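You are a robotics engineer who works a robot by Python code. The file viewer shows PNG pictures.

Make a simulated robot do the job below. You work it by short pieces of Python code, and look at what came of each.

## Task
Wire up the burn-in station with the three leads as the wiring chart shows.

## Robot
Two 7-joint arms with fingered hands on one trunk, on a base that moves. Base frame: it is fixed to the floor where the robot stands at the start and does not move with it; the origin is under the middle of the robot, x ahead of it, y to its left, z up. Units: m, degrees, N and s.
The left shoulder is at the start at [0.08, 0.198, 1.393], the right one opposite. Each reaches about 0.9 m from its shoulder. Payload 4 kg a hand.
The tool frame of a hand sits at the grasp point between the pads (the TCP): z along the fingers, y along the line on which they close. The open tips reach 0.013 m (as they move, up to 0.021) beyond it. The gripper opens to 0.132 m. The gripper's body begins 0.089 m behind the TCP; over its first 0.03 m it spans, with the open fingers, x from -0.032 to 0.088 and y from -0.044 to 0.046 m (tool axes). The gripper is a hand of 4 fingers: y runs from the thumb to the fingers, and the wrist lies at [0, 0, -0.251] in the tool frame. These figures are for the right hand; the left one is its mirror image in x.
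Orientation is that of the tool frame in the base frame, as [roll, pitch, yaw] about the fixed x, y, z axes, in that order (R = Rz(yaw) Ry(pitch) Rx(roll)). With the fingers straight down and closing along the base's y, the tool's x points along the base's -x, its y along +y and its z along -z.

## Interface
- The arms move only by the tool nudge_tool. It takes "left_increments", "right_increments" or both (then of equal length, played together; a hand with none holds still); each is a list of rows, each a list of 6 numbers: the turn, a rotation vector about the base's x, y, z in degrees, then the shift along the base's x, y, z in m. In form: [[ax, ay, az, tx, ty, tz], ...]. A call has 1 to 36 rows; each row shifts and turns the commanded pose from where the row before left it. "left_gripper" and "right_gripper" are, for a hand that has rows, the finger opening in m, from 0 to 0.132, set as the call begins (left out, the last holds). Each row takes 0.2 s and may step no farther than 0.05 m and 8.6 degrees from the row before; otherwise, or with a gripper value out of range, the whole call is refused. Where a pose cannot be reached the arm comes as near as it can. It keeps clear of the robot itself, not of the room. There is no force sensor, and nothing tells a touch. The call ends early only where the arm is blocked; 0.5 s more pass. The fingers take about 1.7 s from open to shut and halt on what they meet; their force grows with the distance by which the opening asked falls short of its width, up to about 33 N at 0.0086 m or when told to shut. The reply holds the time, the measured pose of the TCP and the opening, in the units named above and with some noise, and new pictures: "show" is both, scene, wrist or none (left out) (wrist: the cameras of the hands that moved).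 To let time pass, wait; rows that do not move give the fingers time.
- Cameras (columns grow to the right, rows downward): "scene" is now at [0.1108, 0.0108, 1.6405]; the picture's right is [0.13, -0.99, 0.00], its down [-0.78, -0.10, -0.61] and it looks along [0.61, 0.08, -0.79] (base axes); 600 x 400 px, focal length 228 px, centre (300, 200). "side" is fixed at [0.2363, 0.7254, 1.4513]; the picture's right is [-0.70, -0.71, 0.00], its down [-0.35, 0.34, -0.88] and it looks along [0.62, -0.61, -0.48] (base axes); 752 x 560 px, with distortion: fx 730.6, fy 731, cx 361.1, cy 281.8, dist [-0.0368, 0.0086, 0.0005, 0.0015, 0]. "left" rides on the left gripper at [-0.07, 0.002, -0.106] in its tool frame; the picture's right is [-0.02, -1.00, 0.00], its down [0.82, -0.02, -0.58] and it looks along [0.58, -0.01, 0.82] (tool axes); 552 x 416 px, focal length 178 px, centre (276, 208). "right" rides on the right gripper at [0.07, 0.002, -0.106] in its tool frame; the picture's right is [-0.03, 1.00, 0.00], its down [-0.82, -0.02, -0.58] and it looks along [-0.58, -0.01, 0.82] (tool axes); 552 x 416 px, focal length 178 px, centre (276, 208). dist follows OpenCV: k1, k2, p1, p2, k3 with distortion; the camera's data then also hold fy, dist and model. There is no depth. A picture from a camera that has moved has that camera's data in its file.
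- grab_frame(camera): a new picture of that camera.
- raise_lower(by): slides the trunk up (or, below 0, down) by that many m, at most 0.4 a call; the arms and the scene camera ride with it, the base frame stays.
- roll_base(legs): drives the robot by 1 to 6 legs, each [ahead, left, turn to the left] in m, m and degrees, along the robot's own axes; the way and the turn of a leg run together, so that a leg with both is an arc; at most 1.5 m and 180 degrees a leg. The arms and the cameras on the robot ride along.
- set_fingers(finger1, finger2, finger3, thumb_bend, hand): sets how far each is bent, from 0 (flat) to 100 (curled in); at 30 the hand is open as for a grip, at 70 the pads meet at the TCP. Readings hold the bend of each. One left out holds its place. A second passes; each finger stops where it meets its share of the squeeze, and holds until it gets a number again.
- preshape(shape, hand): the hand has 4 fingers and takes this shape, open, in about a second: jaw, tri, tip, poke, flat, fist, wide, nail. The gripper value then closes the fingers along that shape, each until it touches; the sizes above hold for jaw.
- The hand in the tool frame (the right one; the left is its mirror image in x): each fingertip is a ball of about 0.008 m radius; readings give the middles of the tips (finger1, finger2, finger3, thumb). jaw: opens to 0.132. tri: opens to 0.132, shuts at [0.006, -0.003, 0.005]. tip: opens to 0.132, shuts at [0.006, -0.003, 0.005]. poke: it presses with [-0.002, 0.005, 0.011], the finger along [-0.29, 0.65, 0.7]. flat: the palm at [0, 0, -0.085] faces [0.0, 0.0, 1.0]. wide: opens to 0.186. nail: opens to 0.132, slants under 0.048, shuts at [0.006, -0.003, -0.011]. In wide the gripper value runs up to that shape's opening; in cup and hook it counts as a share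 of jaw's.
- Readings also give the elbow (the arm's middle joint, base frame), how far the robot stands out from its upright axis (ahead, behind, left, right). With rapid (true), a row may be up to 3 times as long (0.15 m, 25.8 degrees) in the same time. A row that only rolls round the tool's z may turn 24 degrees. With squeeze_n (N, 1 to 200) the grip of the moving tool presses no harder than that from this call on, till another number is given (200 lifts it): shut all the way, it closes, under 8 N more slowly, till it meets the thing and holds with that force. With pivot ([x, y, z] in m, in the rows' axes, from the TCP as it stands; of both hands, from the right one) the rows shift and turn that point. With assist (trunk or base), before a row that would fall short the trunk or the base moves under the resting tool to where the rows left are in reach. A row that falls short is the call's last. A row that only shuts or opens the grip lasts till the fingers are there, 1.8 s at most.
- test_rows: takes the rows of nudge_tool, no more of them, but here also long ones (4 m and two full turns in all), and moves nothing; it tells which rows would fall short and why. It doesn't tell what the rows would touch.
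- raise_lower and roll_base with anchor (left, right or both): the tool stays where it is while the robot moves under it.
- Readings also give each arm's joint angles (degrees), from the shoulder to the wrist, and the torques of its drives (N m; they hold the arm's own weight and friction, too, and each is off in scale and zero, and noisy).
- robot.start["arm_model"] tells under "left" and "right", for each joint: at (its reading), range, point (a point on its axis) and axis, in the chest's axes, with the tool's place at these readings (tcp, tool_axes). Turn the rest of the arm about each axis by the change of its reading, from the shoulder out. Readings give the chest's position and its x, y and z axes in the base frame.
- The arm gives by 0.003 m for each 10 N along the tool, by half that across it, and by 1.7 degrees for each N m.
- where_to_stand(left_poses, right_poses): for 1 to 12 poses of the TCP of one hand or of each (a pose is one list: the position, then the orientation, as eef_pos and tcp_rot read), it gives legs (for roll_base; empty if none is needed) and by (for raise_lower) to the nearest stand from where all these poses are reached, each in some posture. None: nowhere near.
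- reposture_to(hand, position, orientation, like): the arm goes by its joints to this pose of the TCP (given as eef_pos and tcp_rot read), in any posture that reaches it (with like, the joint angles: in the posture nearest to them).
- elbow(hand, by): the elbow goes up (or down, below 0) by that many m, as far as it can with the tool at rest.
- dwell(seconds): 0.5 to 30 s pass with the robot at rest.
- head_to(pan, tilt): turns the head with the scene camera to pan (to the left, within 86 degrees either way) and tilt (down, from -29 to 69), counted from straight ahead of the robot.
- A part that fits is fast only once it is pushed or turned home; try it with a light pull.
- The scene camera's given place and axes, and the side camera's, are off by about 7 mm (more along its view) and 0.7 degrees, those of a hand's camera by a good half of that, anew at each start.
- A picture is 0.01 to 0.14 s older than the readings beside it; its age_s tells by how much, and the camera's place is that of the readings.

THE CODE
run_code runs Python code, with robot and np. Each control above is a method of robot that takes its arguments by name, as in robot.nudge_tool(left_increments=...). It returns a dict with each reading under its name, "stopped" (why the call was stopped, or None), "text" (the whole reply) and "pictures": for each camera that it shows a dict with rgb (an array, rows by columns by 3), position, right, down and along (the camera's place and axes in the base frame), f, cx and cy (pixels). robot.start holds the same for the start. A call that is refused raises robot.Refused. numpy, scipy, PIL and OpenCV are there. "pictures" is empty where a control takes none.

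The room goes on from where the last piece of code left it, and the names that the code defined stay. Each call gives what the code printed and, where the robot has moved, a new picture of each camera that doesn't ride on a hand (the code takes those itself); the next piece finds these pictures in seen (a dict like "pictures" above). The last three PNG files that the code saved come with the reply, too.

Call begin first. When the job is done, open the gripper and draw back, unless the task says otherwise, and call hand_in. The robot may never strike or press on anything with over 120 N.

Request:
begin()

```text
The code runs in /workdir/runs/start0.
clock: 0.0
left_eef_pos: [0.394, 0.2363, 0.9869]
left_tcp_rot: [180.0, -0.1, 180.0]
left_grip_width: 0.132
left_shape: jaw
left_bend: [30.0, 30.0, 30.0, 30.0]
left_fingertips: [[-0.0183, 0.0738, 0.0055], [0.0187, 0.0737, 0.0054], [0.0185, -0.0743, 0.0056], [-0.0182, -0.0736, 0.0052]]
left_joint angles: [6.9, -42.8, 81.2, 73.2, 57.9, -145.2, 141.0]
left_joint torques: [0.01, 3.41, 13.18, 9.56, -0.06, -0.02, 0.05]
left_elbow: [0.0973, 0.202, 1.161]
right_eef_pos: [0.3586, -0.1504, 1.0405]
right_tcp_rot: [-179.9, 0.1, -180.0]
right_grip_width: 0.1318
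right_shape: jaw
right_bend: [30.0, 30.0, 30.0, 30.0]
right_fingertips: [[0.017, 0.0739, 0.0044], [-0.0176, 0.0746, 0.0043], [-0.0176, -0.074, 0.0052], [0.0185, -0.0741, 0.0046]]
right_joint angles: [-9.7, -53.4, 90.4, 81.1, 105.8, 163.9, 25.5]
right_joint torques: [-0.03, 3.29, 10.03, 7.55, -0.19, -0.08, -0.04]
right_elbow: [0.0759, -0.1962, 1.1813]
trunk travel left (down, up): [-0.802, 0.038]
robot x, y, heading: [-0.0005, -0.0001, -0.1]
stands out: [0.489, 0.275, 0.319, 0.281]
chest position: [0.0012, -0.0002, 1.3926]
chest axes: [[1.0, 0.0, -0.001], [0.0, 1.0, -0.0001], [0.001, 0.0001, 1.0]]
head pan, tilt: [7.6, 52.2]
at 0 s; pictures: scene, side
```

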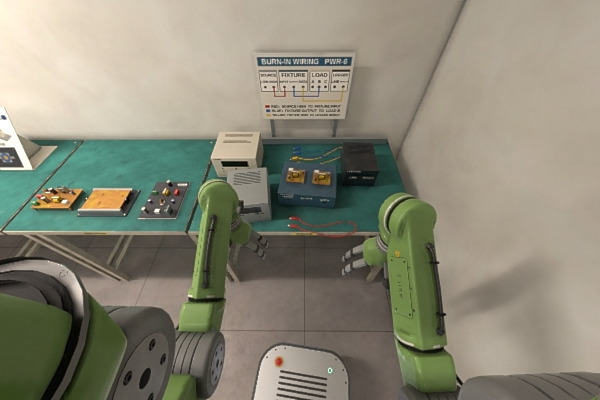

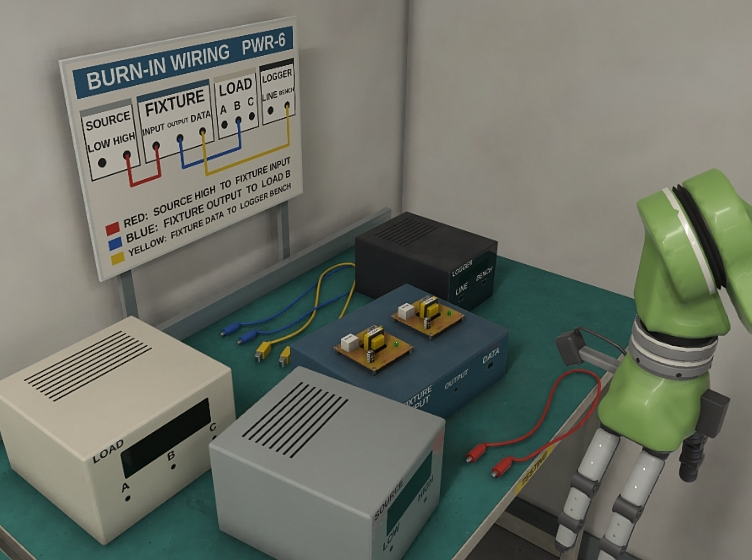

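```python
import numpy as np, cv2
from PIL import Image
s=robot.start
print(s.keys())
for k,v in s['pictures'].items():
    print(k,{a:(b if a!='rgb' else b.shape) for a,b in v.items()})
print(s['arm_model'])
def save(p,name,box=None,sc=2):
    im=Image.fromarray(p['rgb'] if isinstance(p,dict) else p)
    if box: im=im.crop(box)
    im=im.resize((int(im.width*sc),int(im.height*sc)),Image.LANCZOS)
    im.save(name)
save(s['pictures']['scene'],'a.png',(190,40,420,260),5)
save(s['pictures']['side'],'b.png',(150,180,640,560),3)
```

```text
dict_keys(['stopped', 'text', 'clock', 'left_eef_pos', 'left_tcp_rot', 'left_grip_width', 'left_shape', 'left_bend', 'left_fingertips', 'left_joint angles', 'left_joint torques', 'left_elbow', 'right_eef_pos', 'right_tcp_rot', 'right_grip_width', 'right_shape', 'right_bend', 'right_fingertips', 'right_joint angles', 'right_joint torques', 'right_elbow', 'trunk travel left (down, up)', 'robot x, y, heading', 'stands out', 'chest position', 'chest axes', 'head pan, tilt', 'pictures', 'arm_model'])
scene {'position': array([0.1108, 0.0108, 1.6405]), 'right': array([ 0.1324, -0.9912,  0.    ]), 'down': array([-0.7838, -0.1047, -0.6121]), 'along': array([ 0.6067,  0.081 , -0.7908]), 'f': 227.6, 'cx': 300.0, 'cy': 200.0, 'age_s': 0.036, 'rgb': (400, 600, 3)}
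right {'position': array([ 0.2896, -0.1481,  1.1462]), 'right': array([2.470e-02, 9.997e-01, 7.000e-04]), 'down': array([ 0.8172, -0.0205,  0.5759]), 'along': array([ 0.5757, -0.0136, -0.8175]), 'f': 177.5, 'cx': 276.0, 'cy': 208.0, 'age_s': 0.056, 'rgb': (416, 552, 3)}
left {'position': array([0.4643, 0.2381, 1.094 ]), 'right': array([ 0.0252, -0.9997, -0.0017]), 'down': array([-0.8155, -0.0216,  0.5784]), 'along': array([-0.5782, -0.0132, -0.8158]), 'f': 177.5, 'cx': 276.0, 'cy': 208.0, 'age_s': 0.036, 'rgb': (416, 552, 3)}
side {'position': array([0.2363, 0.7254, 1.4513]), 'right': array([-0.7009, -0.7132,  0.    ]), 'down': array([-0.3452,  0.3392, -0.8751]), 'along': array([ 0.6242, -0.6134, -0.4839]), 'f': 730.6, 'cx': 361.1, 'cy': 281.8, 'fy': 731.0, 'dist': array([-0.0368,  0.0086,  0.0005,  0.0015,  0.    ]), 'model': 'radial', 'age_s': 0.037, 'rgb': (560, 752, 3)}
{'left': {'at': [6.87, -42.85, 81.16, 73.2, 57.89, -145.21, 141.03], 'range': [[-107.0, 107.0], [-66.0, 124.0], [-26.0, 95.0], [2.0, 147.0], [-164.0, 164.0], [-164.0, 164.0], [-172.0, 172.0]], 'point': [[0.0786, 0.1974, 0.1003], [0.0787, 0.1974, 0.0002], [-0.0346, 0.1837, -0.123], [0.0969, 0.1996, -0.2323], [0.2002, 0.212, -0.2299], [0.3918, 0.2351, -0.1537], [0.3919, 0.2352, -0.2237]], 'axis': [[-0.001, -0.0001, 1.0], [0.1197, -0.9928, 0.0], [0.1197, -0.9928, 0.0], [0.1197, -0.9928, 0.0], [-0.9233, -0.1113, -0.3675], [-0.6744, -0.5449, 0.4983], [-0.0019, -0.001, 1.0]], 'slides': [False, False, False, False, False, False, False], 'tcp': [0.3923, 0.2354, -0.405], 'tool_axes': [[-1.0, 0.0004, -0.0019], [0.0004, 1.0, 0.001], [0.0019, 0.001, -1.0]]}, 'right': {'at': [-9.67, -53.37, 90.39, 81.05, 105.84, 163.86, 25.51], 'range': [[-107.0, 107.0], [-66.0, 124.0], [-26.0, 95.0], [2.0, 147.0], [-164.0, 164.0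], [-164.0, 164.0], [-172.0, 172.0]], 'point': [[0.0786, -0.1977, 0.1002], [0.0787, -0.1977, 0.0002], [-0.0541, -0.2203, -0.1001], [0.074, -0.1985, -0.2124], [0.1757, -0.1812, -0.1982], [0.356, -0.1504, -0.1004], [0.3561, -0.1504, -0.1704]], 'axis': [[0.001, 0.0001, -1.0], [0.168, -0.9858, 0.0], [0.168, -0.9858, 0.0], [0.168, -0.9858, 0.0], [0.8694, 0.1482, 0.4714], [0.7823, 0.373, -0.4989], [0.0014, 0.0004, -1.0]], 'slides': [False, False, False, False, False, False, False], 'tcp': [0.3564, -0.1503, -0.3517], 'tool_axes': [[-1.0, 0.0002, -0.0014], [0.0002, 1.0, 0.0004], [0.0014, 0.0004, -1.0]]}}
at 0 s; pictures: a.png, b.png
```

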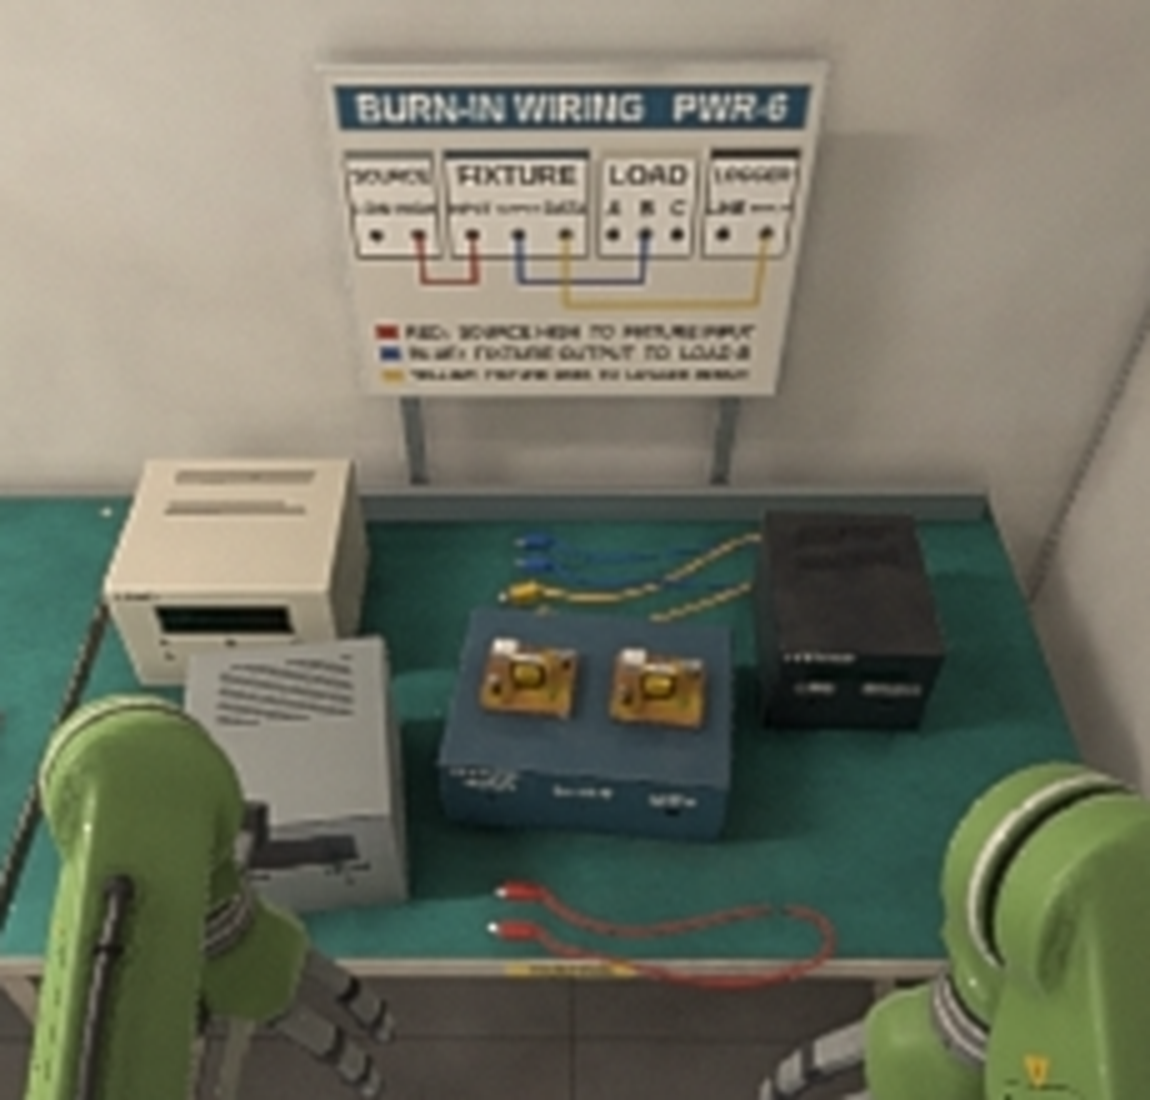

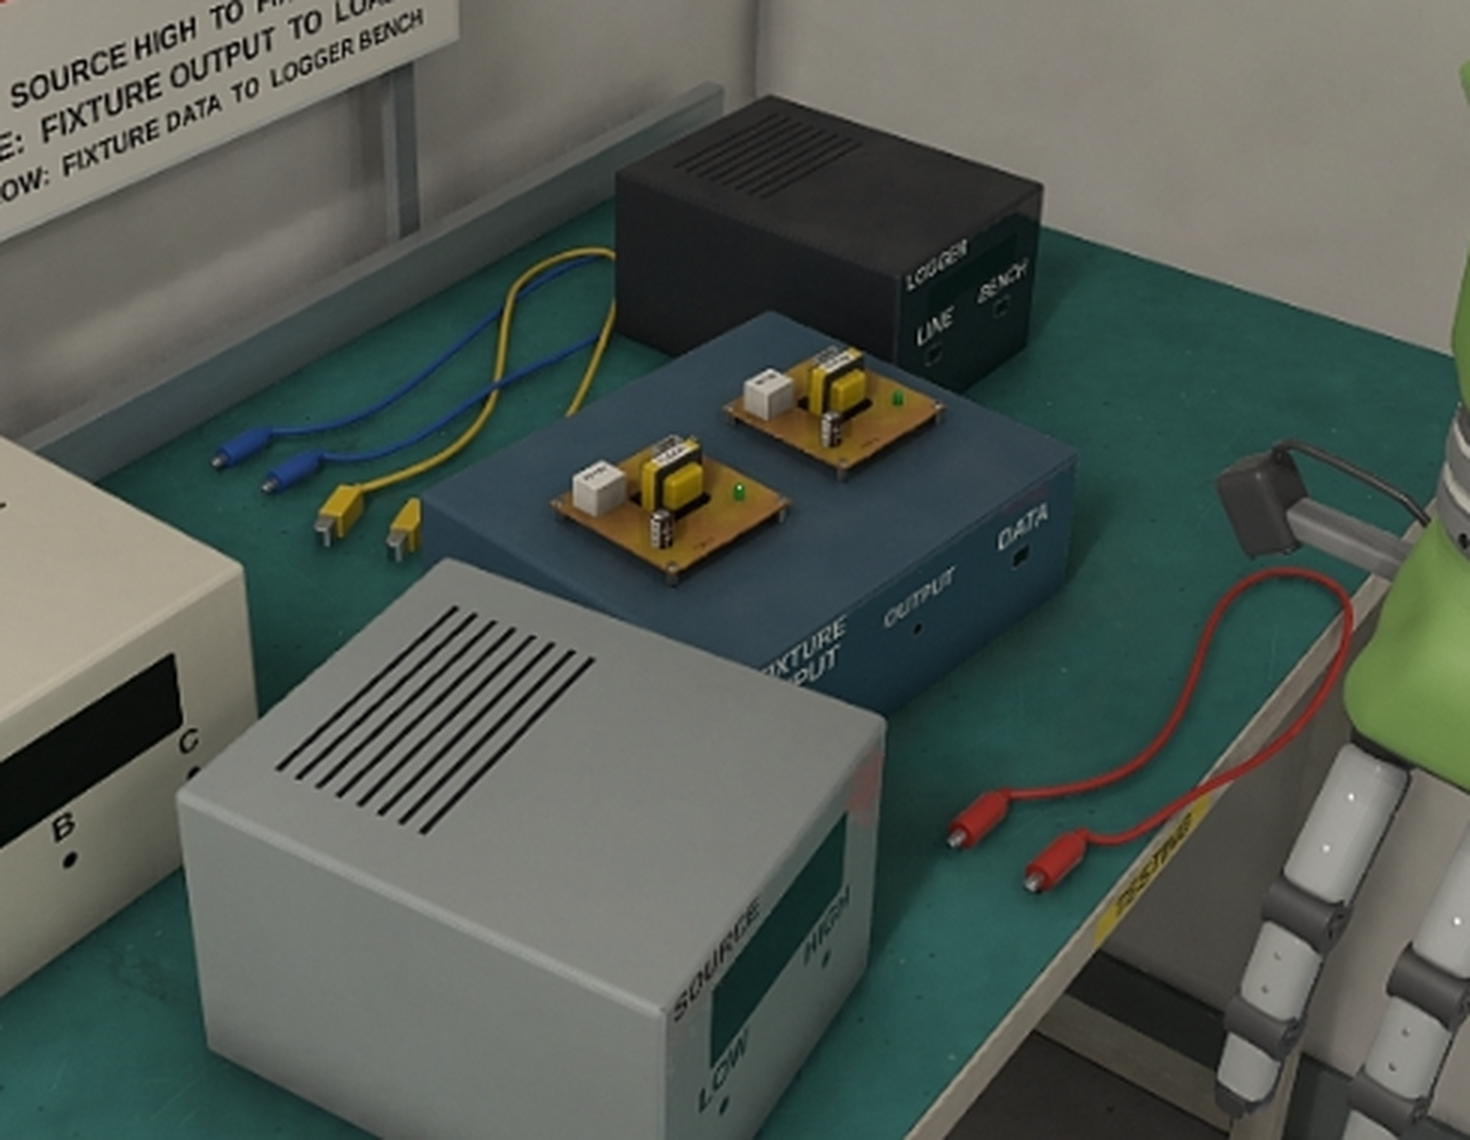

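```python
from scipy.spatial.transform import Rotation as Rot
np.set_printoptions(precision=4,suppress=True,linewidth=150)
def ray(p,u,v):
    f=p['f']; fy=p.get('fy',f)
    if 'dist' in p:
        K=np.array([[f,0,p['cx']],[0,fy,p['cy']],[0,0,1.]])
        x,y=cv2.undistortPoints(np.array([[[u,v]]],float),K,np.array(p['dist'],float))[0,0]
    else:
        x=(u-p['cx'])/f;y=(v-p['cy'])/f
    d=np.array(p['along'])+x*np.array(p['right'])+y*np.array(p['down'])
    return np.array(p['position']),d/np.linalg.norm(d)
def proj(p,P):
    P=np.atleast_2d(P)-np.array(p['position'])
    c=np.stack([P@p['right'],P@p['down'],P@p['along']],1)
    x=c[:,0]/c[:,2];y=c[:,1]/c[:,2]
    if 'dist' in p:
        k1,k2,p1,p2,k3=p['dist'];r2=x*x+y*y
        k=1+k1*r2+k2*r2**2+k3*r2**3
        x,y=x*k+2*p1*x*y+p2*(r2+2*x*x),y*k+p1*(r2+2*y*y)+2*p2*x*y
    return np.stack([x*p['f']+p['cx'],y*p.get('fy',p['f'])+p['cy']],1).squeeze()
def tri(*obs):
    A=np.zeros((3,3));b=np.zeros(3);rs=[]
    for p,u,v in obs:
        o,d=ray(p,u,v);M=np.eye(3)-np.outer(d,d);A+=M;b+=M@o;rs.append((o,M))
    X=np.linalg.solve(A,b)
    return X,[round(float(np.linalg.norm(M@(X-o))),4) for o,M in rs]
def onz(p,u,v,z):
    o,d=ray(p,u,v);return o+d*(z-o[2])/d[2]
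sc0=s['pictures']['scene'];sd0=s['pictures']['side']
A=lambda u,v:(sc0,190+u/5,40+v/5)
B=lambda u,v:(sd0,150+u/3,180+v/3)
pts={'red1':((520,890),(980,815)),'red2':((515,931),(1057,858)),'blue1':((540,543),(245,445)),'blue2':((540,563),(295,468)),'yel1':((523,594),(342,508)),
'fixTFR':((731,785),(1078,450)),'fixTBR':((731,626),(770,312)),'fixTBL':((472,610),(422,492)),'DATA':((672,811),(1020,556)),'logTFL':((770,655),(897,277)),'logTFR':((942,655),(1043,185)),'logTBL':((765,512),(616,174)),
'srcTFR':((397,815),(886,718)),'srcTBR':((385,637),(450,558)),'srcTBL':((188,655),(180,797)),'HIGH':((351,880),(826,958)),'B':((231,643),(69,859)),'loadTFR':((337,592),(243,568)),'BENCH':((890,702),(1001,305))}
for k,(a,b) in pts.items(): print(k,*tri(A(*a),B(*b)))
```

```text
red1 [0.6502 0.1098 0.7989] [0.0028, 0.0028]
red2 [0.6098 0.1079 0.7985] [0.0017, 0.0017]
blue1 [1.1243 0.1576 0.7935] [0.0014, 0.0014]
blue2 [1.0862 0.1523 0.7951] [0.0029, 0.0029]
yel1 [1.0293 0.163  0.8003] [0.0018, 0.0018]
fixTFR [ 0.7311 -0.0628  0.8735] [0.0038, 0.0038]
fixTBR [ 0.9277 -0.0558  0.8747] [0.003, 0.003]
fixTBL [0.9177 0.1952 0.8773] [0.0003, 0.0003]
DATA [ 0.7266 -0.0157  0.8354] [0.0032, 0.0032]
logTFL [ 0.8671 -0.0897  0.904 ] [0.0002, 0.0002]
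logTFR [ 0.8876 -0.2452  0.9006] [0.0027, 0.0027]
logTBL [ 1.0747 -0.0823  0.8986] [0.0028, 0.0028]
srcTFR [0.633  0.2035 0.9164] [0.0018, 0.0018]
srcTBR [0.825  0.2559 0.9194] [0.0025, 0.0025]
srcTBL [0.7772 0.4225 0.9224] [0.0022, 0.0022]
HIGH [0.6187 0.249  0.8352] [0.0021, 0.0021]
B [0.8645 0.4285 0.8443] [0.0074, 0.0074]
loadTFR [0.8869 0.3168 0.912 ] [0.0014, 0.0014]
BENCH [ 0.8878 -0.2143  0.8331] [0.0027, 0.0027]
at 0 s; pictures: none, as the robot has not moved
```

```python
save(s['pictures']['right'],'a.png',None,2)
save(s['pictures']['scene'],'b.png',(150,200,450,400),4)
for n,(u,v) in {'basefront':(300,345),'edgeL':(215,233),'edgeR':(380,233)}.items():
    print(n,onz(sc0,u,v,0.79),onz(sc0,u,v,0.3),onz(sc0,u,v,0.0))
```

```text
basefront [0.1881 0.0211 0.79  ] [0.2327 0.027  0.3   ] [0.26   0.0307 0.    ]
edgeL [0.5398 0.4324 0.79  ] [0.7869 0.6753 0.3   ] [0.9382 0.824  0.    ]
edgeR [ 0.6326 -0.2624  0.79  ] [ 0.9332 -0.4199  0.3   ] [ 1.1172 -0.5163  0.    ]
at 0 s; pictures: a.png, b.png
```

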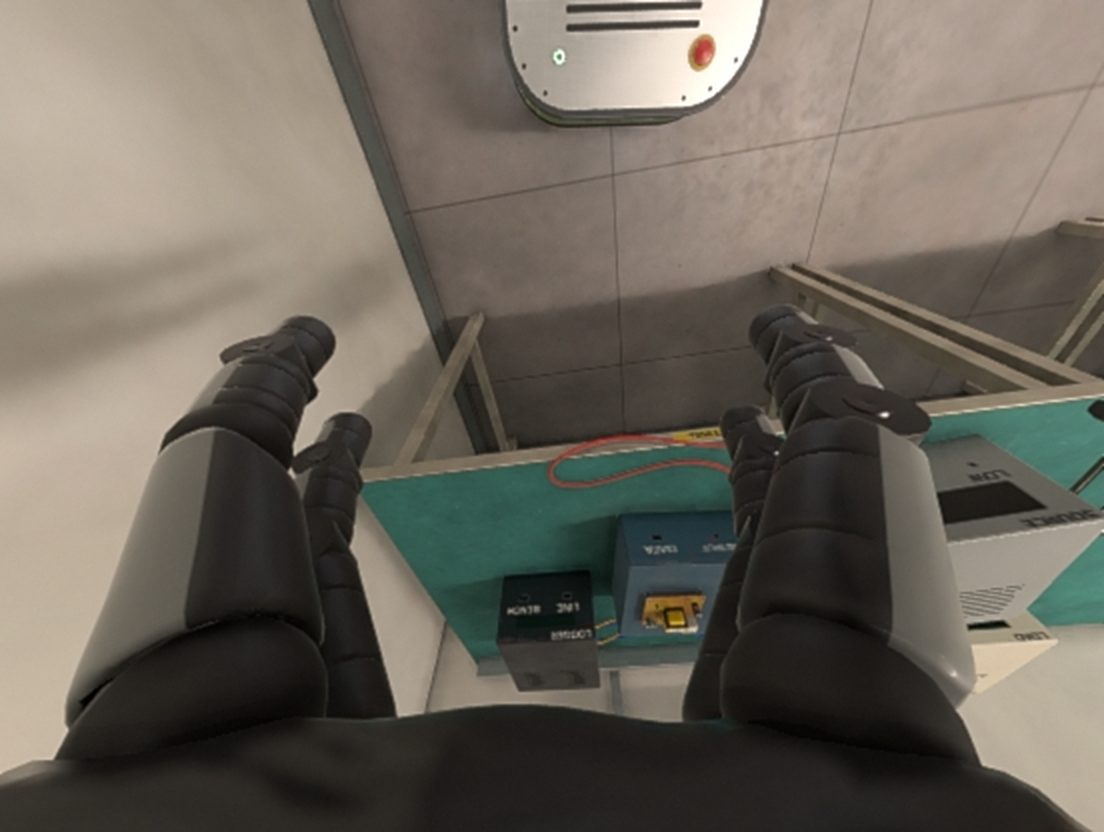

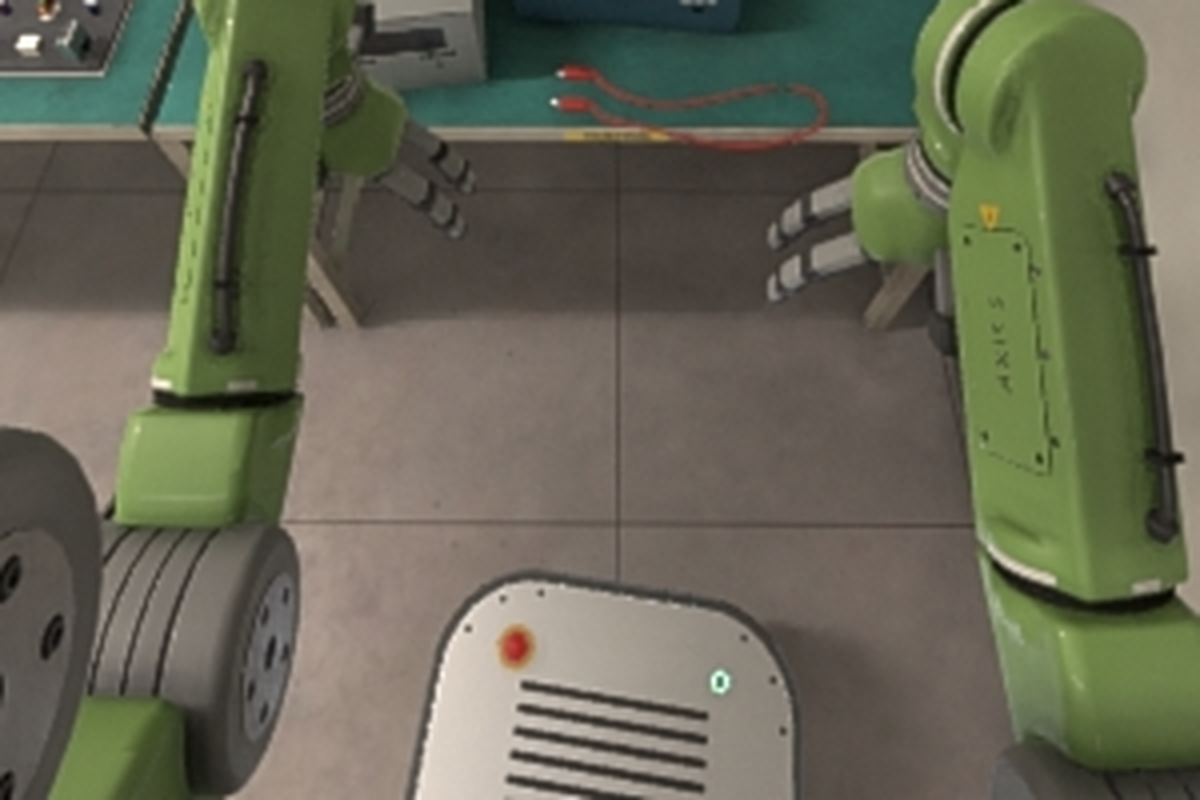

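```python
rw=s['pictures']['right']
for uv in [(202,100),(170,0),(240,158),(386,134)]: print(onz(rw,*uv,0.0))
def Rm(rpy): return Rot.from_euler('xyz',rpy,degrees=True).as_matrix()
def rpy(R): return Rot.from_matrix(R).as_euler('xyz',degrees=True)
last=s
def upd(r):
    global last
    last=r
    if r.get('stopped'): print('STOPPED:',r['stopped'])
    return r
def pose(h,r=None):
    r=r or last
    return np.array(r[h+'_eef_pos']),Rm(r[h+'_tcp_rot'])
def view(p,name,box=None,sc=2,flip=True):
    im=Image.fromarray(p['rgb'])
    if box: im=im.crop(box)
    im=im.resize((int(im.width*sc),int(im.height*sc)),Image.BICUBIC)
    if flip: im=im.rotate(180)
    im.save(name)
r=upd(robot.preshape(shape='tip',hand='right'))
print(r['right_fingertips'],r['right_bend'])
r=upd(robot.nudge_tool(right_increments=[[0]*6]*2,right_gripper=0.014,show='wrist'))
r=upd(robot.dwell(seconds=1.5))
print(r['text'])
g=robot.grab_frame(camera='right');print(g.keys())
view(g['pictures']['right'],'a.png')
r=upd(robot.preshape(shape='nail',hand='right'))
r=upd(robot.nudge_tool(right_increments=[[0]*6]*2,right_gripper=0.014,show='wrist'))
r=upd(robot.dwell(seconds=1.5))
print(r['right_fingertips'],r['right_bend'],r['right_grip_width'])
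view(robot.grab_frame(camera='right')['pictures']['right'],'b.png')
```

```text
[ 0.3565 -0.5581  0.    ]
[-0.015  -0.5985  0.    ]
[ 0.6879 -0.3944  0.    ]
[0.561  0.5181 0.    ]
[[0.017, 0.0739, 0.0044], [-0.0176, 0.0746, 0.0043], [-0.0176, -0.074, 0.0052], [0.0185, -0.0741, 0.0046]] [30.0, 30.0, 30.0, 30.0]
clock: 5.9
left_eef_pos: [0.3941, 0.2363, 0.9868]
left_tcp_rot: [180.0, -0.2, 180.0]
left_grip_width: 0.132
left_shape: jaw
left_bend: [30.0, 30.0, 30.0, 30.0]
left_fingertips: [[-0.0183, 0.0738, 0.0055], [0.0187, 0.0737, 0.0054], [0.0185, -0.0743, 0.0056], [-0.0182, -0.0736, 0.0052]]
left_joint angles: [6.9, -42.8, 81.2, 73.0, 57.9, -145.2, 141.1]
left_joint torques: [-0.32, 3.84, 13.11, 9.09, 0.0, 0.03, 0.11]
left_elbow: [0.0968, 0.1997, 1.1628]
right_eef_pos: [0.3568, -0.1497, 1.0409]
right_tcp_rot: [-179.9, 0.0, -180.0]
right_grip_width: 0.014
right_shape: tip
right_bend: [66.0, 66.0, 66.0, 66.0]
right_fingertips: [[0.0176, 0.0154, 0.0049], [-0.0177, 0.0152, 0.0049], [-0.0177, -0.0148, 0.0051], [0.0185, -0.015, 0.0051]]
right_joint angles: [-9.7, -53.8, 90.7, 81.1, 105.7, 164.0, 25.4]
right_joint torques: [-0.11, 3.39, 10.01, 7.63, -0.16, -0.08, -0.04]
right_elbow: [0.0755, -0.2002, 1.1804]
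trunk travel left (down, up): [-0.802, 0.038]
robot x, y, heading: [-0.0005, -0.0001, -0.1]
stands out: [0.489, 0.275, 0.319, 0.281]
chest position: [0.0012, -0.0002, 1.3926]
chest axes: [[1.0, 0.0, -0.001], [0.0, 1.0, -0.0001], [0.001, 0.0001, 1.0]]
head pan, tilt: [7.6, 52.2]
dict_keys(['stopped', 'text', 'taken', 'pictures'])
[[0.0176, 0.0155, -0.0112], [-0.0173, 0.0158, -0.011], [-0.0177, -0.0148, -0.011], [0.0179, -0.0144, -0.0101]] [71.0, 71.0, 71.0, 56.0] 0.0136
at 11 s; pictures: scene, side, a.png, b.png
```

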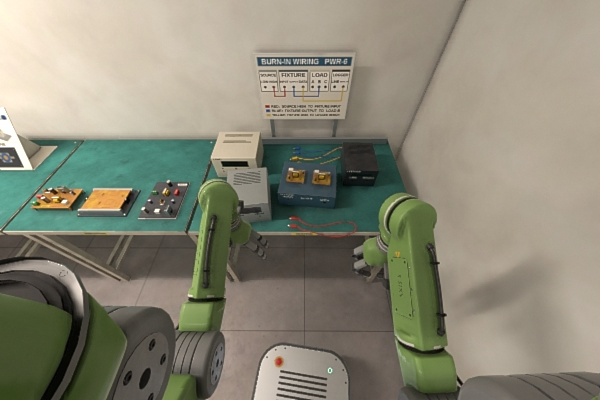

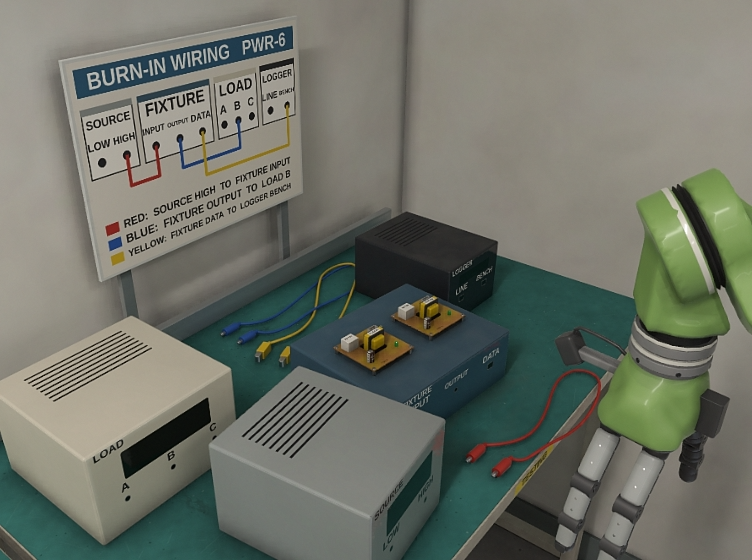

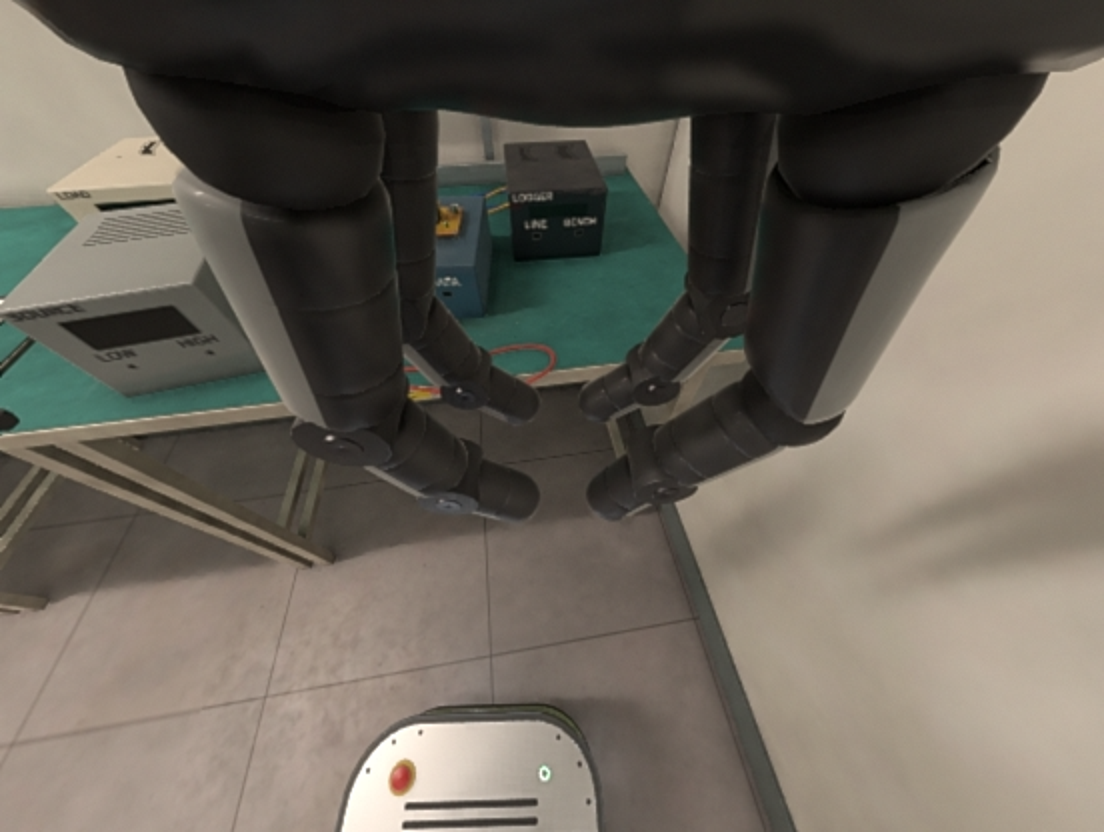

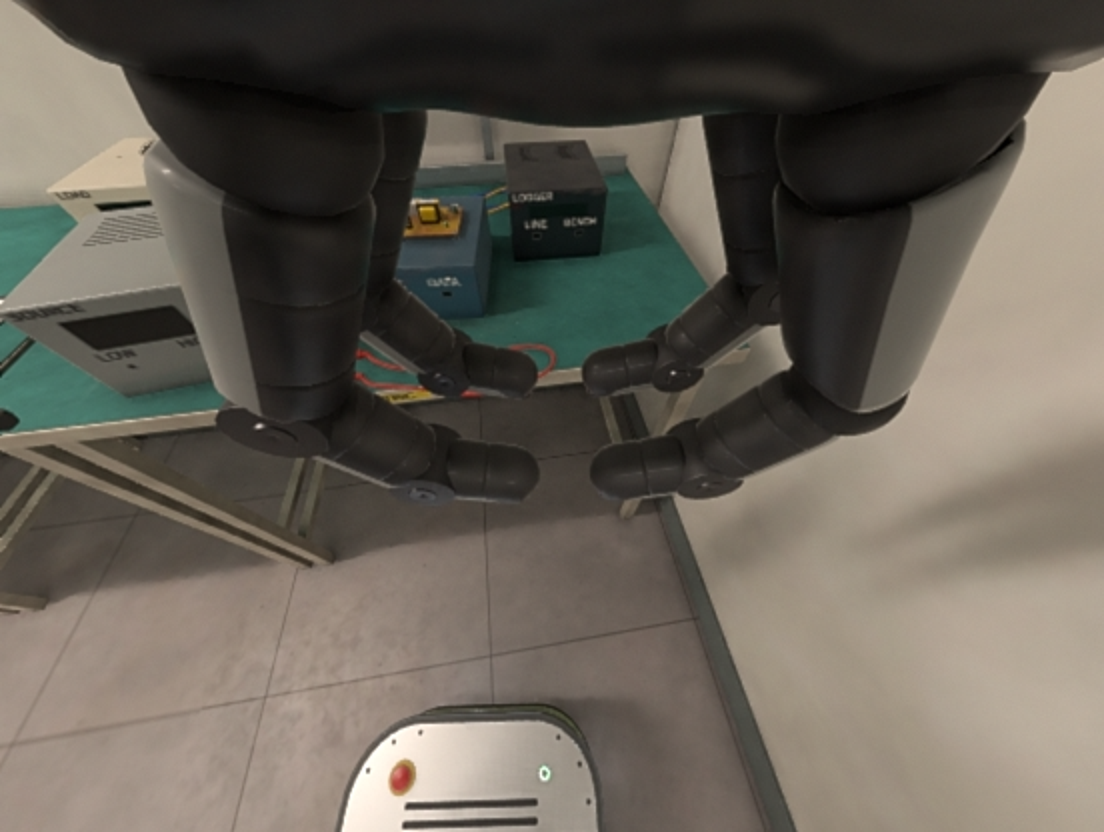

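```python
def Rh(h,yaw,pitch=0):
    # plug direction (horizontal) has azimuth yaw; camera sits behind; pitch>0 leans the hand back (fingers point forward)
    a=np.radians(yaw);f=np.array([np.cos(a),np.sin(a),0]);dn=np.array([0,0,-1.])
    p=np.radians(pitch)
    z=np.cos(p)*dn+np.sin(p)*f
    fw=np.cos(p)*f-np.sin(p)*dn
    x=-fw if h=='right' else fw
    return np.stack([x,np.cross(z,x),z],1)
def P6(p,R): return [float(a) for a in list(p)+list(rpy(R))]
pts={'chartBL':((362,394),None)}
print(tri(A(362,394),(sd0,101,282)),tri(A(775,394),(sd0,302,193)),tri(A(826,64),(sd0,297,17)),tri(A(322,66),(sd0,60,60)),tri(A(988,492),B(715,85)))
for L,Rr in [([P6([0.65,0.1,0.8],Rh('left',97)),P6([0.6,0.24,0.835],Rh('left',16))],[P6([0.65,0.1,0.8],Rh('right',97)),P6([0.7,0.15,0.835],Rh('right',2))]),
  ([P6([1.12,0.15,0.8],Rh('left',97)),P6([0.84,0.42,0.84],Rh('left',10))],[P6([1.12,0.15,0.8],Rh('right',97)),P6([0.7,0.07,0.835],Rh('right',2))]),
  (None,[P6([1.12,0.15,0.8],Rh('right',97)),P6([0.86,-0.21,0.835],Rh('right',5))])]:
    kw={}
    if L: kw['left_poses']=L
    kw['right_poses']=Rr
    print(robot.where_to_stand(**kw)['text'])
```

```text
(array([1.1536, 0.3512, 0.9469]), [0.0026, 0.0026]) (array([ 1.2188, -0.084 ,  0.9418]), [0.0031, 0.0031]) (array([ 1.2063, -0.0777,  1.2584]), [0.0043, 0.0043]) (array([1.1598, 0.3461, 1.2573]), [0.0005, 0.0005]) (array([ 1.2414, -0.3436,  0.8251]), [0.0023, 0.0023])
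legs: [[0.225, 0.075, 0.0]]
by: -0.1
legs: [[0.6, 0.075, 0.0]]
by: -0.1
legs: [[0.525, 0.15, 0.0], [0.0, 0.0, 15.0]]
by: -0.2
at 11 s; pictures: scene, side
```

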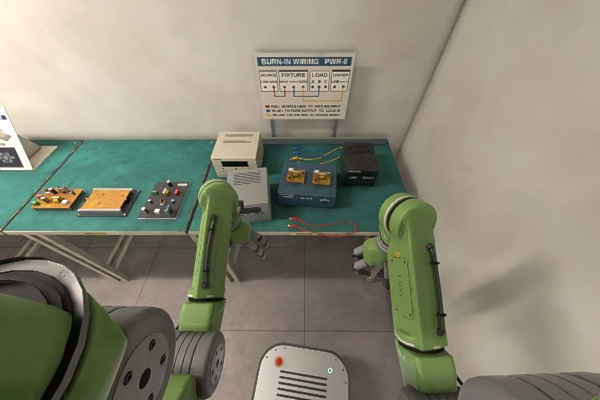

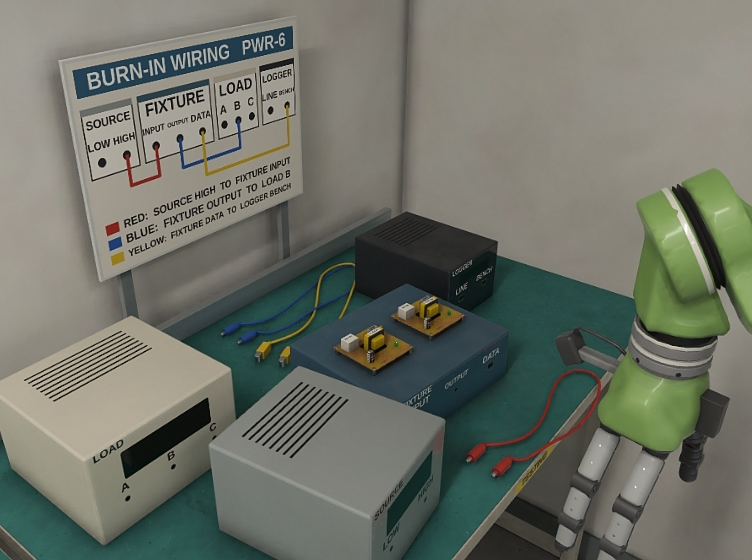

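```python
def cam(c): return robot.grab_frame(camera=c)['pictures'][c]
lw=cam('left');view(lw,'a.png')
r=upd(robot.head_to(pan=0,tilt=69))
```

```text
at 12 s; pictures: scene, side, a.png
```

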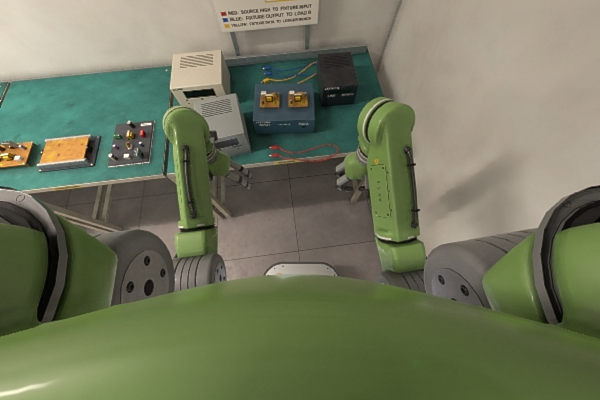

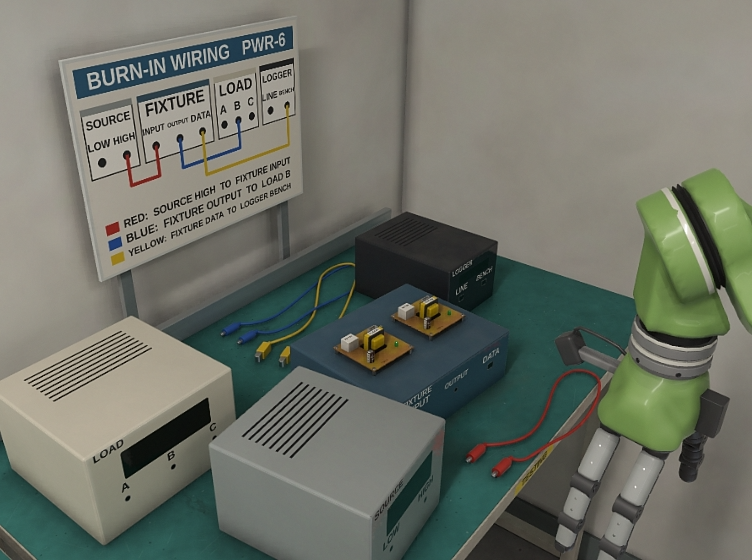

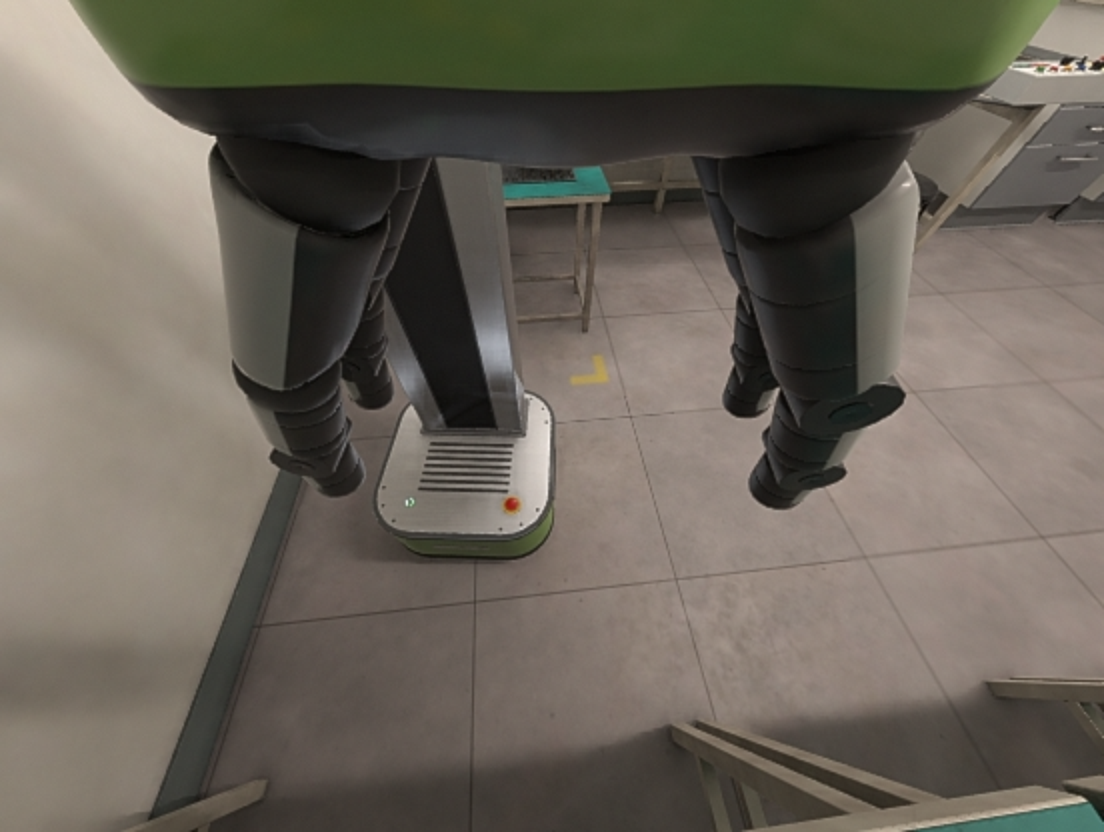

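```python
print(onz(lw,314.5,200,0.27))
def rows_for(dp,dR,step=0.03,astep=6.0,n=None):
    rv=Rot.from_matrix(dR).as_rotvec(degrees=True) if np.shape(dR)==(3,3) else np.array(dR,float)
    n=n or max(1,int(np.ceil(max(np.linalg.norm(dp)/step,np.linalg.norm(rv)/astep))))
    return [[float(a) for a in list(rv/n)+list(np.array(dp)/n)]]*n
def send(h,rows,grip=None,**kw):
    r=None
    for i in range(0,len(rows),36):
        k={h+'_increments':rows[i:i+36]}
        if grip is not None and i==0: k[h+'_gripper']=float(grip)
        r=upd(robot.nudge_tool(**k,**kw))
        if r['stopped']: break
    return r
def goto(h,p=None,R=None,grip=None,step=0.03,astep=6.0,fix=1,test=True,quiet=False,**kw):
    p0,R0=pose(h)
    p=p0 if p is None else np.array(p,float);R=R0 if R is None else R
    rows=rows_for(p-p0,R@R0.T,step,astep)
    r=send(h,rows,grip,**kw)
    for i in range(fix):
        if r['stopped']: break
        p1,R1=pose(h)
        ea=np.degrees(Rot.from_matrix(R@R1.T).magnitude())
        if np.linalg.norm(p-p1)>0.02: break
        if np.linalg.norm(p-p1)>0.0006 or ea>0.4:
            r=send(h,rows_for(p-p1,R@R1.T))
    p1,R1=pose(h)
    if not quiet: print(h,'at',p1,'err',(p1-p)*1000,'ang',round(np.degrees(Rot.from_matrix(R@R1.T).magnitude()),2),'q',last[h+'_joint angles'],'w',last[h+'_grip_width'],'elb',last[h+'_elbow'])
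    return r
def trows(h,*poses):
    p0,R0=pose(h);rows=[]
    for p,R in poses:
        rows.append([float(a) for a in list(Rot.from_matrix(R@R0.T).as_rotvec(degrees=True))+list(np.array(p)-p0)]);p0,R0=np.array(p),R
    print(robot.test_rows(**{h+'_increments':rows})['text'])
upd(robot.head_to(pan=0,tilt=55))
upd(robot.preshape(shape='jaw',hand='right'))
goto('left',[0.39,0.26,1.06],Rh('left',90))
goto('left',[0.39,0.26,1.06],Rh('left',0))
r=upd(robot.roll_base(legs=[[0.12,0.06,0],[0,0,7.6],[0.1,0,0]]))
print(r['text'])
```

```text
[-0.061   0.0137  0.27  ]
STOPPED: stopped in row 6 (left hand): the arm was blocked (arm near the robot's body); the commanded pose is now the measured one
left at [0.3944 0.2424 1.0091] err [  4.4 -17.6 -50.9] ang 64.8 q [8.2, -41.4, 82.4, 75.9, 69.7, -159.0, 126.3] w 0.132 elb [0.1076, 0.2018, 1.1544]
STOPPED: stopped in row 3 (left hand): the arm was blocked (arm near the robot's body); the commanded pose is now the measured one
left at [0.3925 0.2428 1.0104] err [  2.5 -17.2 -49.6] ang 147.0 q [8.4, -40.6, 82.1, 76.5, 73.9, -163.5, 122.6] w 0.132 elb [0.11, 0.2049, 1.1501]
clock: 21.0
left_eef_pos: [0.5781, 0.3649, 1.01]
left_tcp_rot: [-179.8, -0.1, 154.7]
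left_grip_width: 0.132
left_shape: jaw
left_bend: [30.0, 30.0, 30.0, 30.0]
left_fingertips: [[-0.0183, 0.0738, 0.0055], [0.0187, 0.0737, 0.0054], [0.0185, -0.0743, 0.0056], [-0.0182, -0.0736, 0.0052]]
left_joint angles: [8.4, -40.6, 82.0, 76.6, 73.9, -163.4, 122.5]
left_joint torques: [0.28, 3.33, 13.57, 9.5, 0.06, -0.15, 0.13]
left_elbow: [0.2991, 0.2867, 1.1509]
right_eef_pos: [0.5957, -0.0303, 1.0389]
right_tcp_rot: [179.9, -0.3, -172.4]
right_grip_width: 0.1309
right_shape: jaw
right_bend: [30.0, 30.0, 30.0, 31.0]
right_fingertips: [[0.018, 0.0738, 0.0051], [-0.0179, 0.0732, 0.0059], [-0.0178, -0.0726, 0.006], [0.0178, -0.0742, 0.005]]
right_joint angles: [-9.7, -56.3, 95.6, 79.0, 104.7, 165.0, 24.4]
right_joint torques: [-0.62, 2.96, 10.43, 7.64, -0.25, 0.0, -0.01]
right_elbow: [0.318, -0.1152, 1.1803]
trunk travel left (down, up): [-0.79, 0.05]
robot x, y, heading: [0.2148, 0.0712, 7.4]
stands out: [0.482, 0.275, 0.328, 0.282]
chest position: [0.223, 0.0724, 1.379]
chest axes: [[0.9912, 0.1321, -0.004], [-0.1321, 0.9912, -0.0003], [0.0039, 0.0008, 1.0]]
head pan, tilt: [0.0, 55.0]
at 21 s; pictures: scene, side
```

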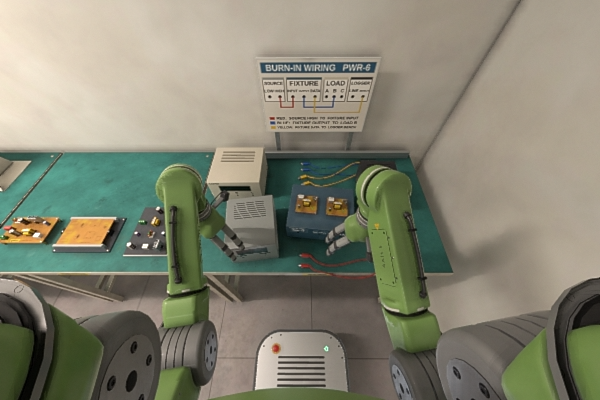

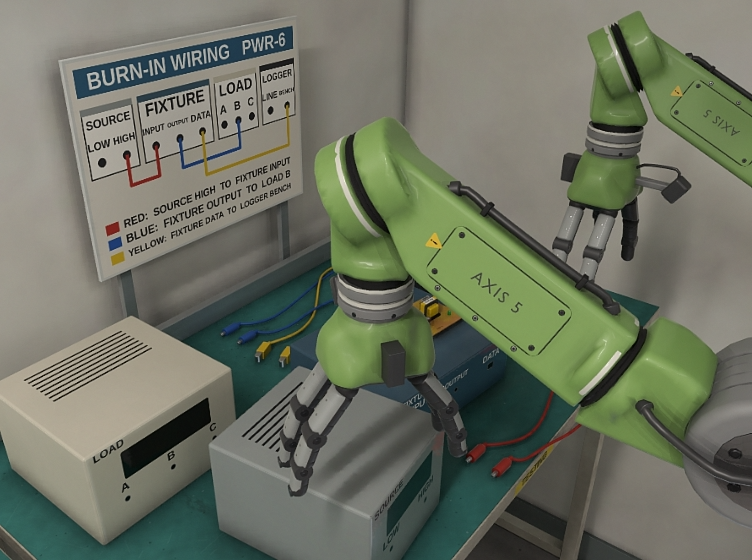

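```python
trows('right',([0.60,0.0,0.97],Rh('right',50)),([0.62,0.08,0.90],Rh('right',97)),([0.62,0.09,0.80],Rh('right',97)))
trows('left',([0.55,0.48,1.0],Rh('left',150)),([0.52,0.55,0.98],Rh('left',90)),([0.52,0.55,0.98],Rh('left',0)))
```

```text
every row is in reach
right fingertips at the last pose, as now bent (base frame): [[0.545, 0.063, 0.797], [0.542, 0.099, 0.796], [0.687, 0.117, 0.796], [0.692, 0.081, 0.797]]
every row is in reach
left fingertips at the last pose, as now bent (base frame): [[0.499, 0.475, 0.976], [0.535, 0.475, 0.976], [0.535, 0.623, 0.975], [0.499, 0.623, 0.975]]
at 21 s; pictures: scene, side
```

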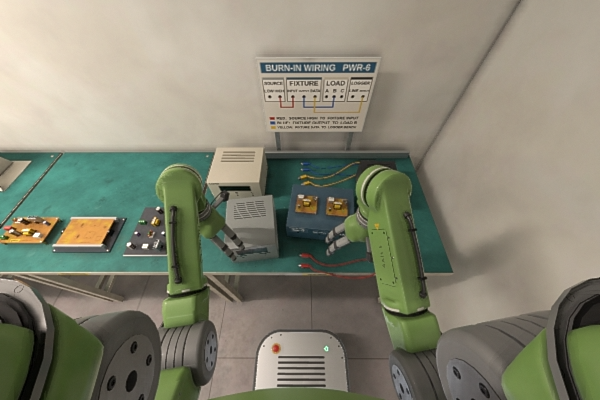

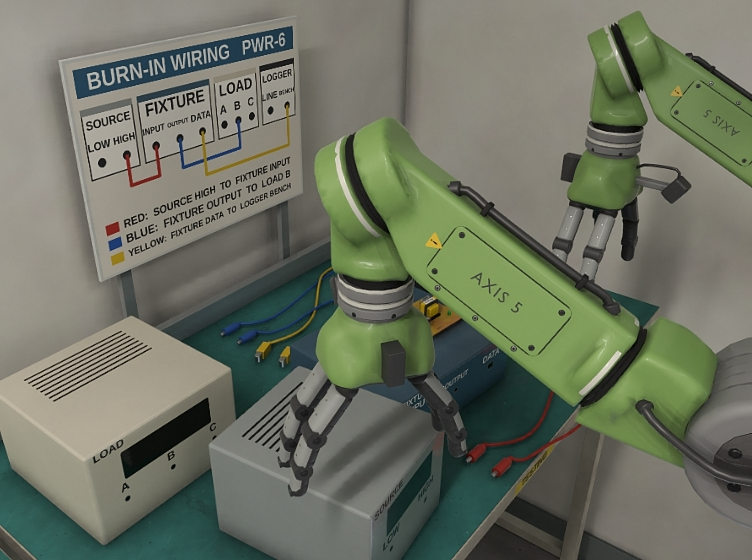

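```python
def path(h,*poses,**kw):
    for p,R in poses:
        r=goto(h,p,R,fix=0,quiet=True,**kw)
        if r['stopped']: raise RuntimeError('stopped')
    p,R=poses[-1]
    return goto(h,p,R)
trows('left',([0.50,0.52,1.0],Rh('left',140)),([0.28,0.64,0.95],Rh('left',120)))
path('left',([0.50,0.52,1.0],Rh('left',140)),([0.28,0.64,0.95],Rh('left',120)))
path('right',([0.59,0.02,0.95],Rh('right',50)),([0.62,0.09,0.88],Rh('right',97)),grip=0.05)
v1=cam('right');view(v1,'a.png')
```

```text
left hand would fall short: row 1, 2 (row 1: the arm would meet the robot's body; short by 0.174 m and 15.0 degrees; another posture of the arm reaches the last pose; with assist the robot looks for a place from which the rows are in reach)
left fingertips at the last pose, as now bent (base frame): [[0.35, 0.661, 0.946], [0.332, 0.692, 0.946], [0.204, 0.618, 0.945], [0.222, 0.587, 0.945]]
STOPPED: stopped in row 1 (left hand): the arm was blocked (arm near the robot's body); the commanded pose is now the measured one
Traceback (most recent call last):
  File "code9", line 9, in <module>
    path('left',([0.50,0.52,1.0],Rh('left',140)),([0.28,0.64,0.95],Rh('left',120)))
    ~~~~^^^^^^^^^^^^^^^^^^^^^^^^^^^^^^^^^^^^^^^^^^^^^^^^^^^^^^^^^^^^^^^^^^^^^^^^^^^
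  File "code9", line 5, in path
    if r['stopped']: raise RuntimeError('stopped')
                     ^^^^^^^^^^^^^^^^^^^^^^^^^^^^^
RuntimeError: stopped
at 22 s; pictures: scene, side
```

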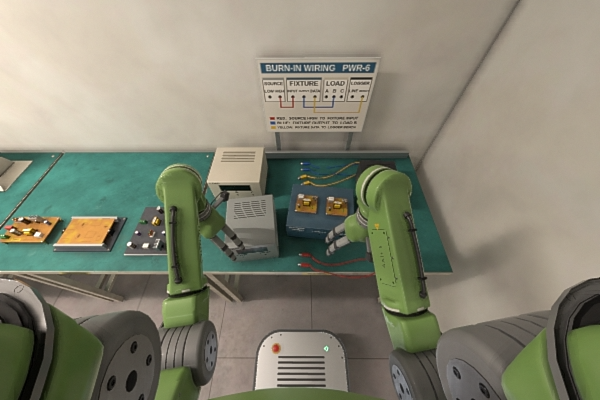

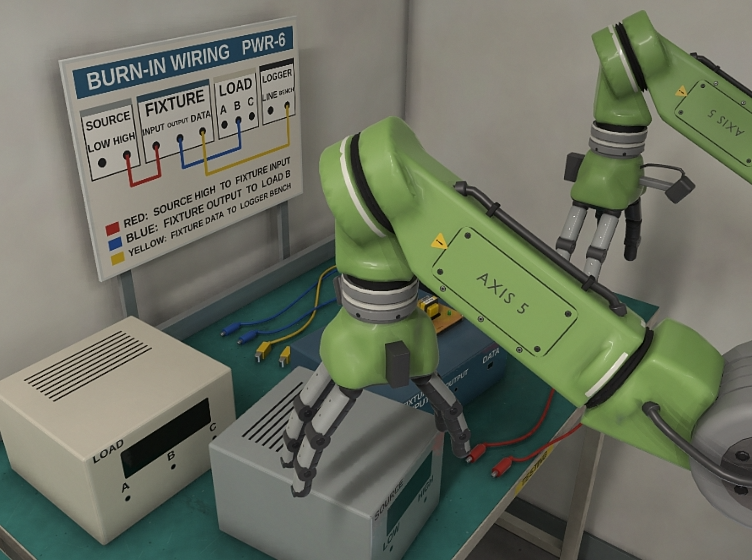

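```python
def trows(h,*poses,show=True):
    p0,R0=pose(h);rows=[]
    for p,R in poses:
        rows.append([float(a) for a in list(Rot.from_matrix(R@R0.T).as_rotvec(degrees=True))+list(np.array(p)-p0)]);p0,R0=np.array(p),R
    t=robot.test_rows(**{h+'_increments':rows})['text']
    ok=t.startswith('every row')
    if show: print(t.split('\n')[0])
    return ok
def path(h,*poses,**kw):
    if not trows(h,*poses,show=False):
        trows(h,*poses); raise RuntimeError('not in reach')
    for p,R in poses:
        r=goto(h,p,R,fix=0,quiet=True,**kw)
        if r['stopped']: raise RuntimeError('stopped')
    p,R=poses[-1]
    return goto(h,p,R,fix=0)
print(last['left_joint angles'],pose('left')[0])
trows('left',([0.60,0.45,1.0],Rh('left',150)),([0.5,0.62,0.98],Rh('left',140)),([0.30,0.70,0.92],Rh('left',130)))
trows('left',([0.62,0.40,1.0],Rh('left',154)),([0.52,0.62,0.98],Rh('left',140)),([0.30,0.72,0.92],Rh('left',130)))
```

```text
[8.4, -40.6, 81.9, 76.7, 73.8, -163.4, 122.5] [0.5755 0.3657 1.0099]
every row is in reach
every row is in reach
at 22 s; pictures: scene, side
```

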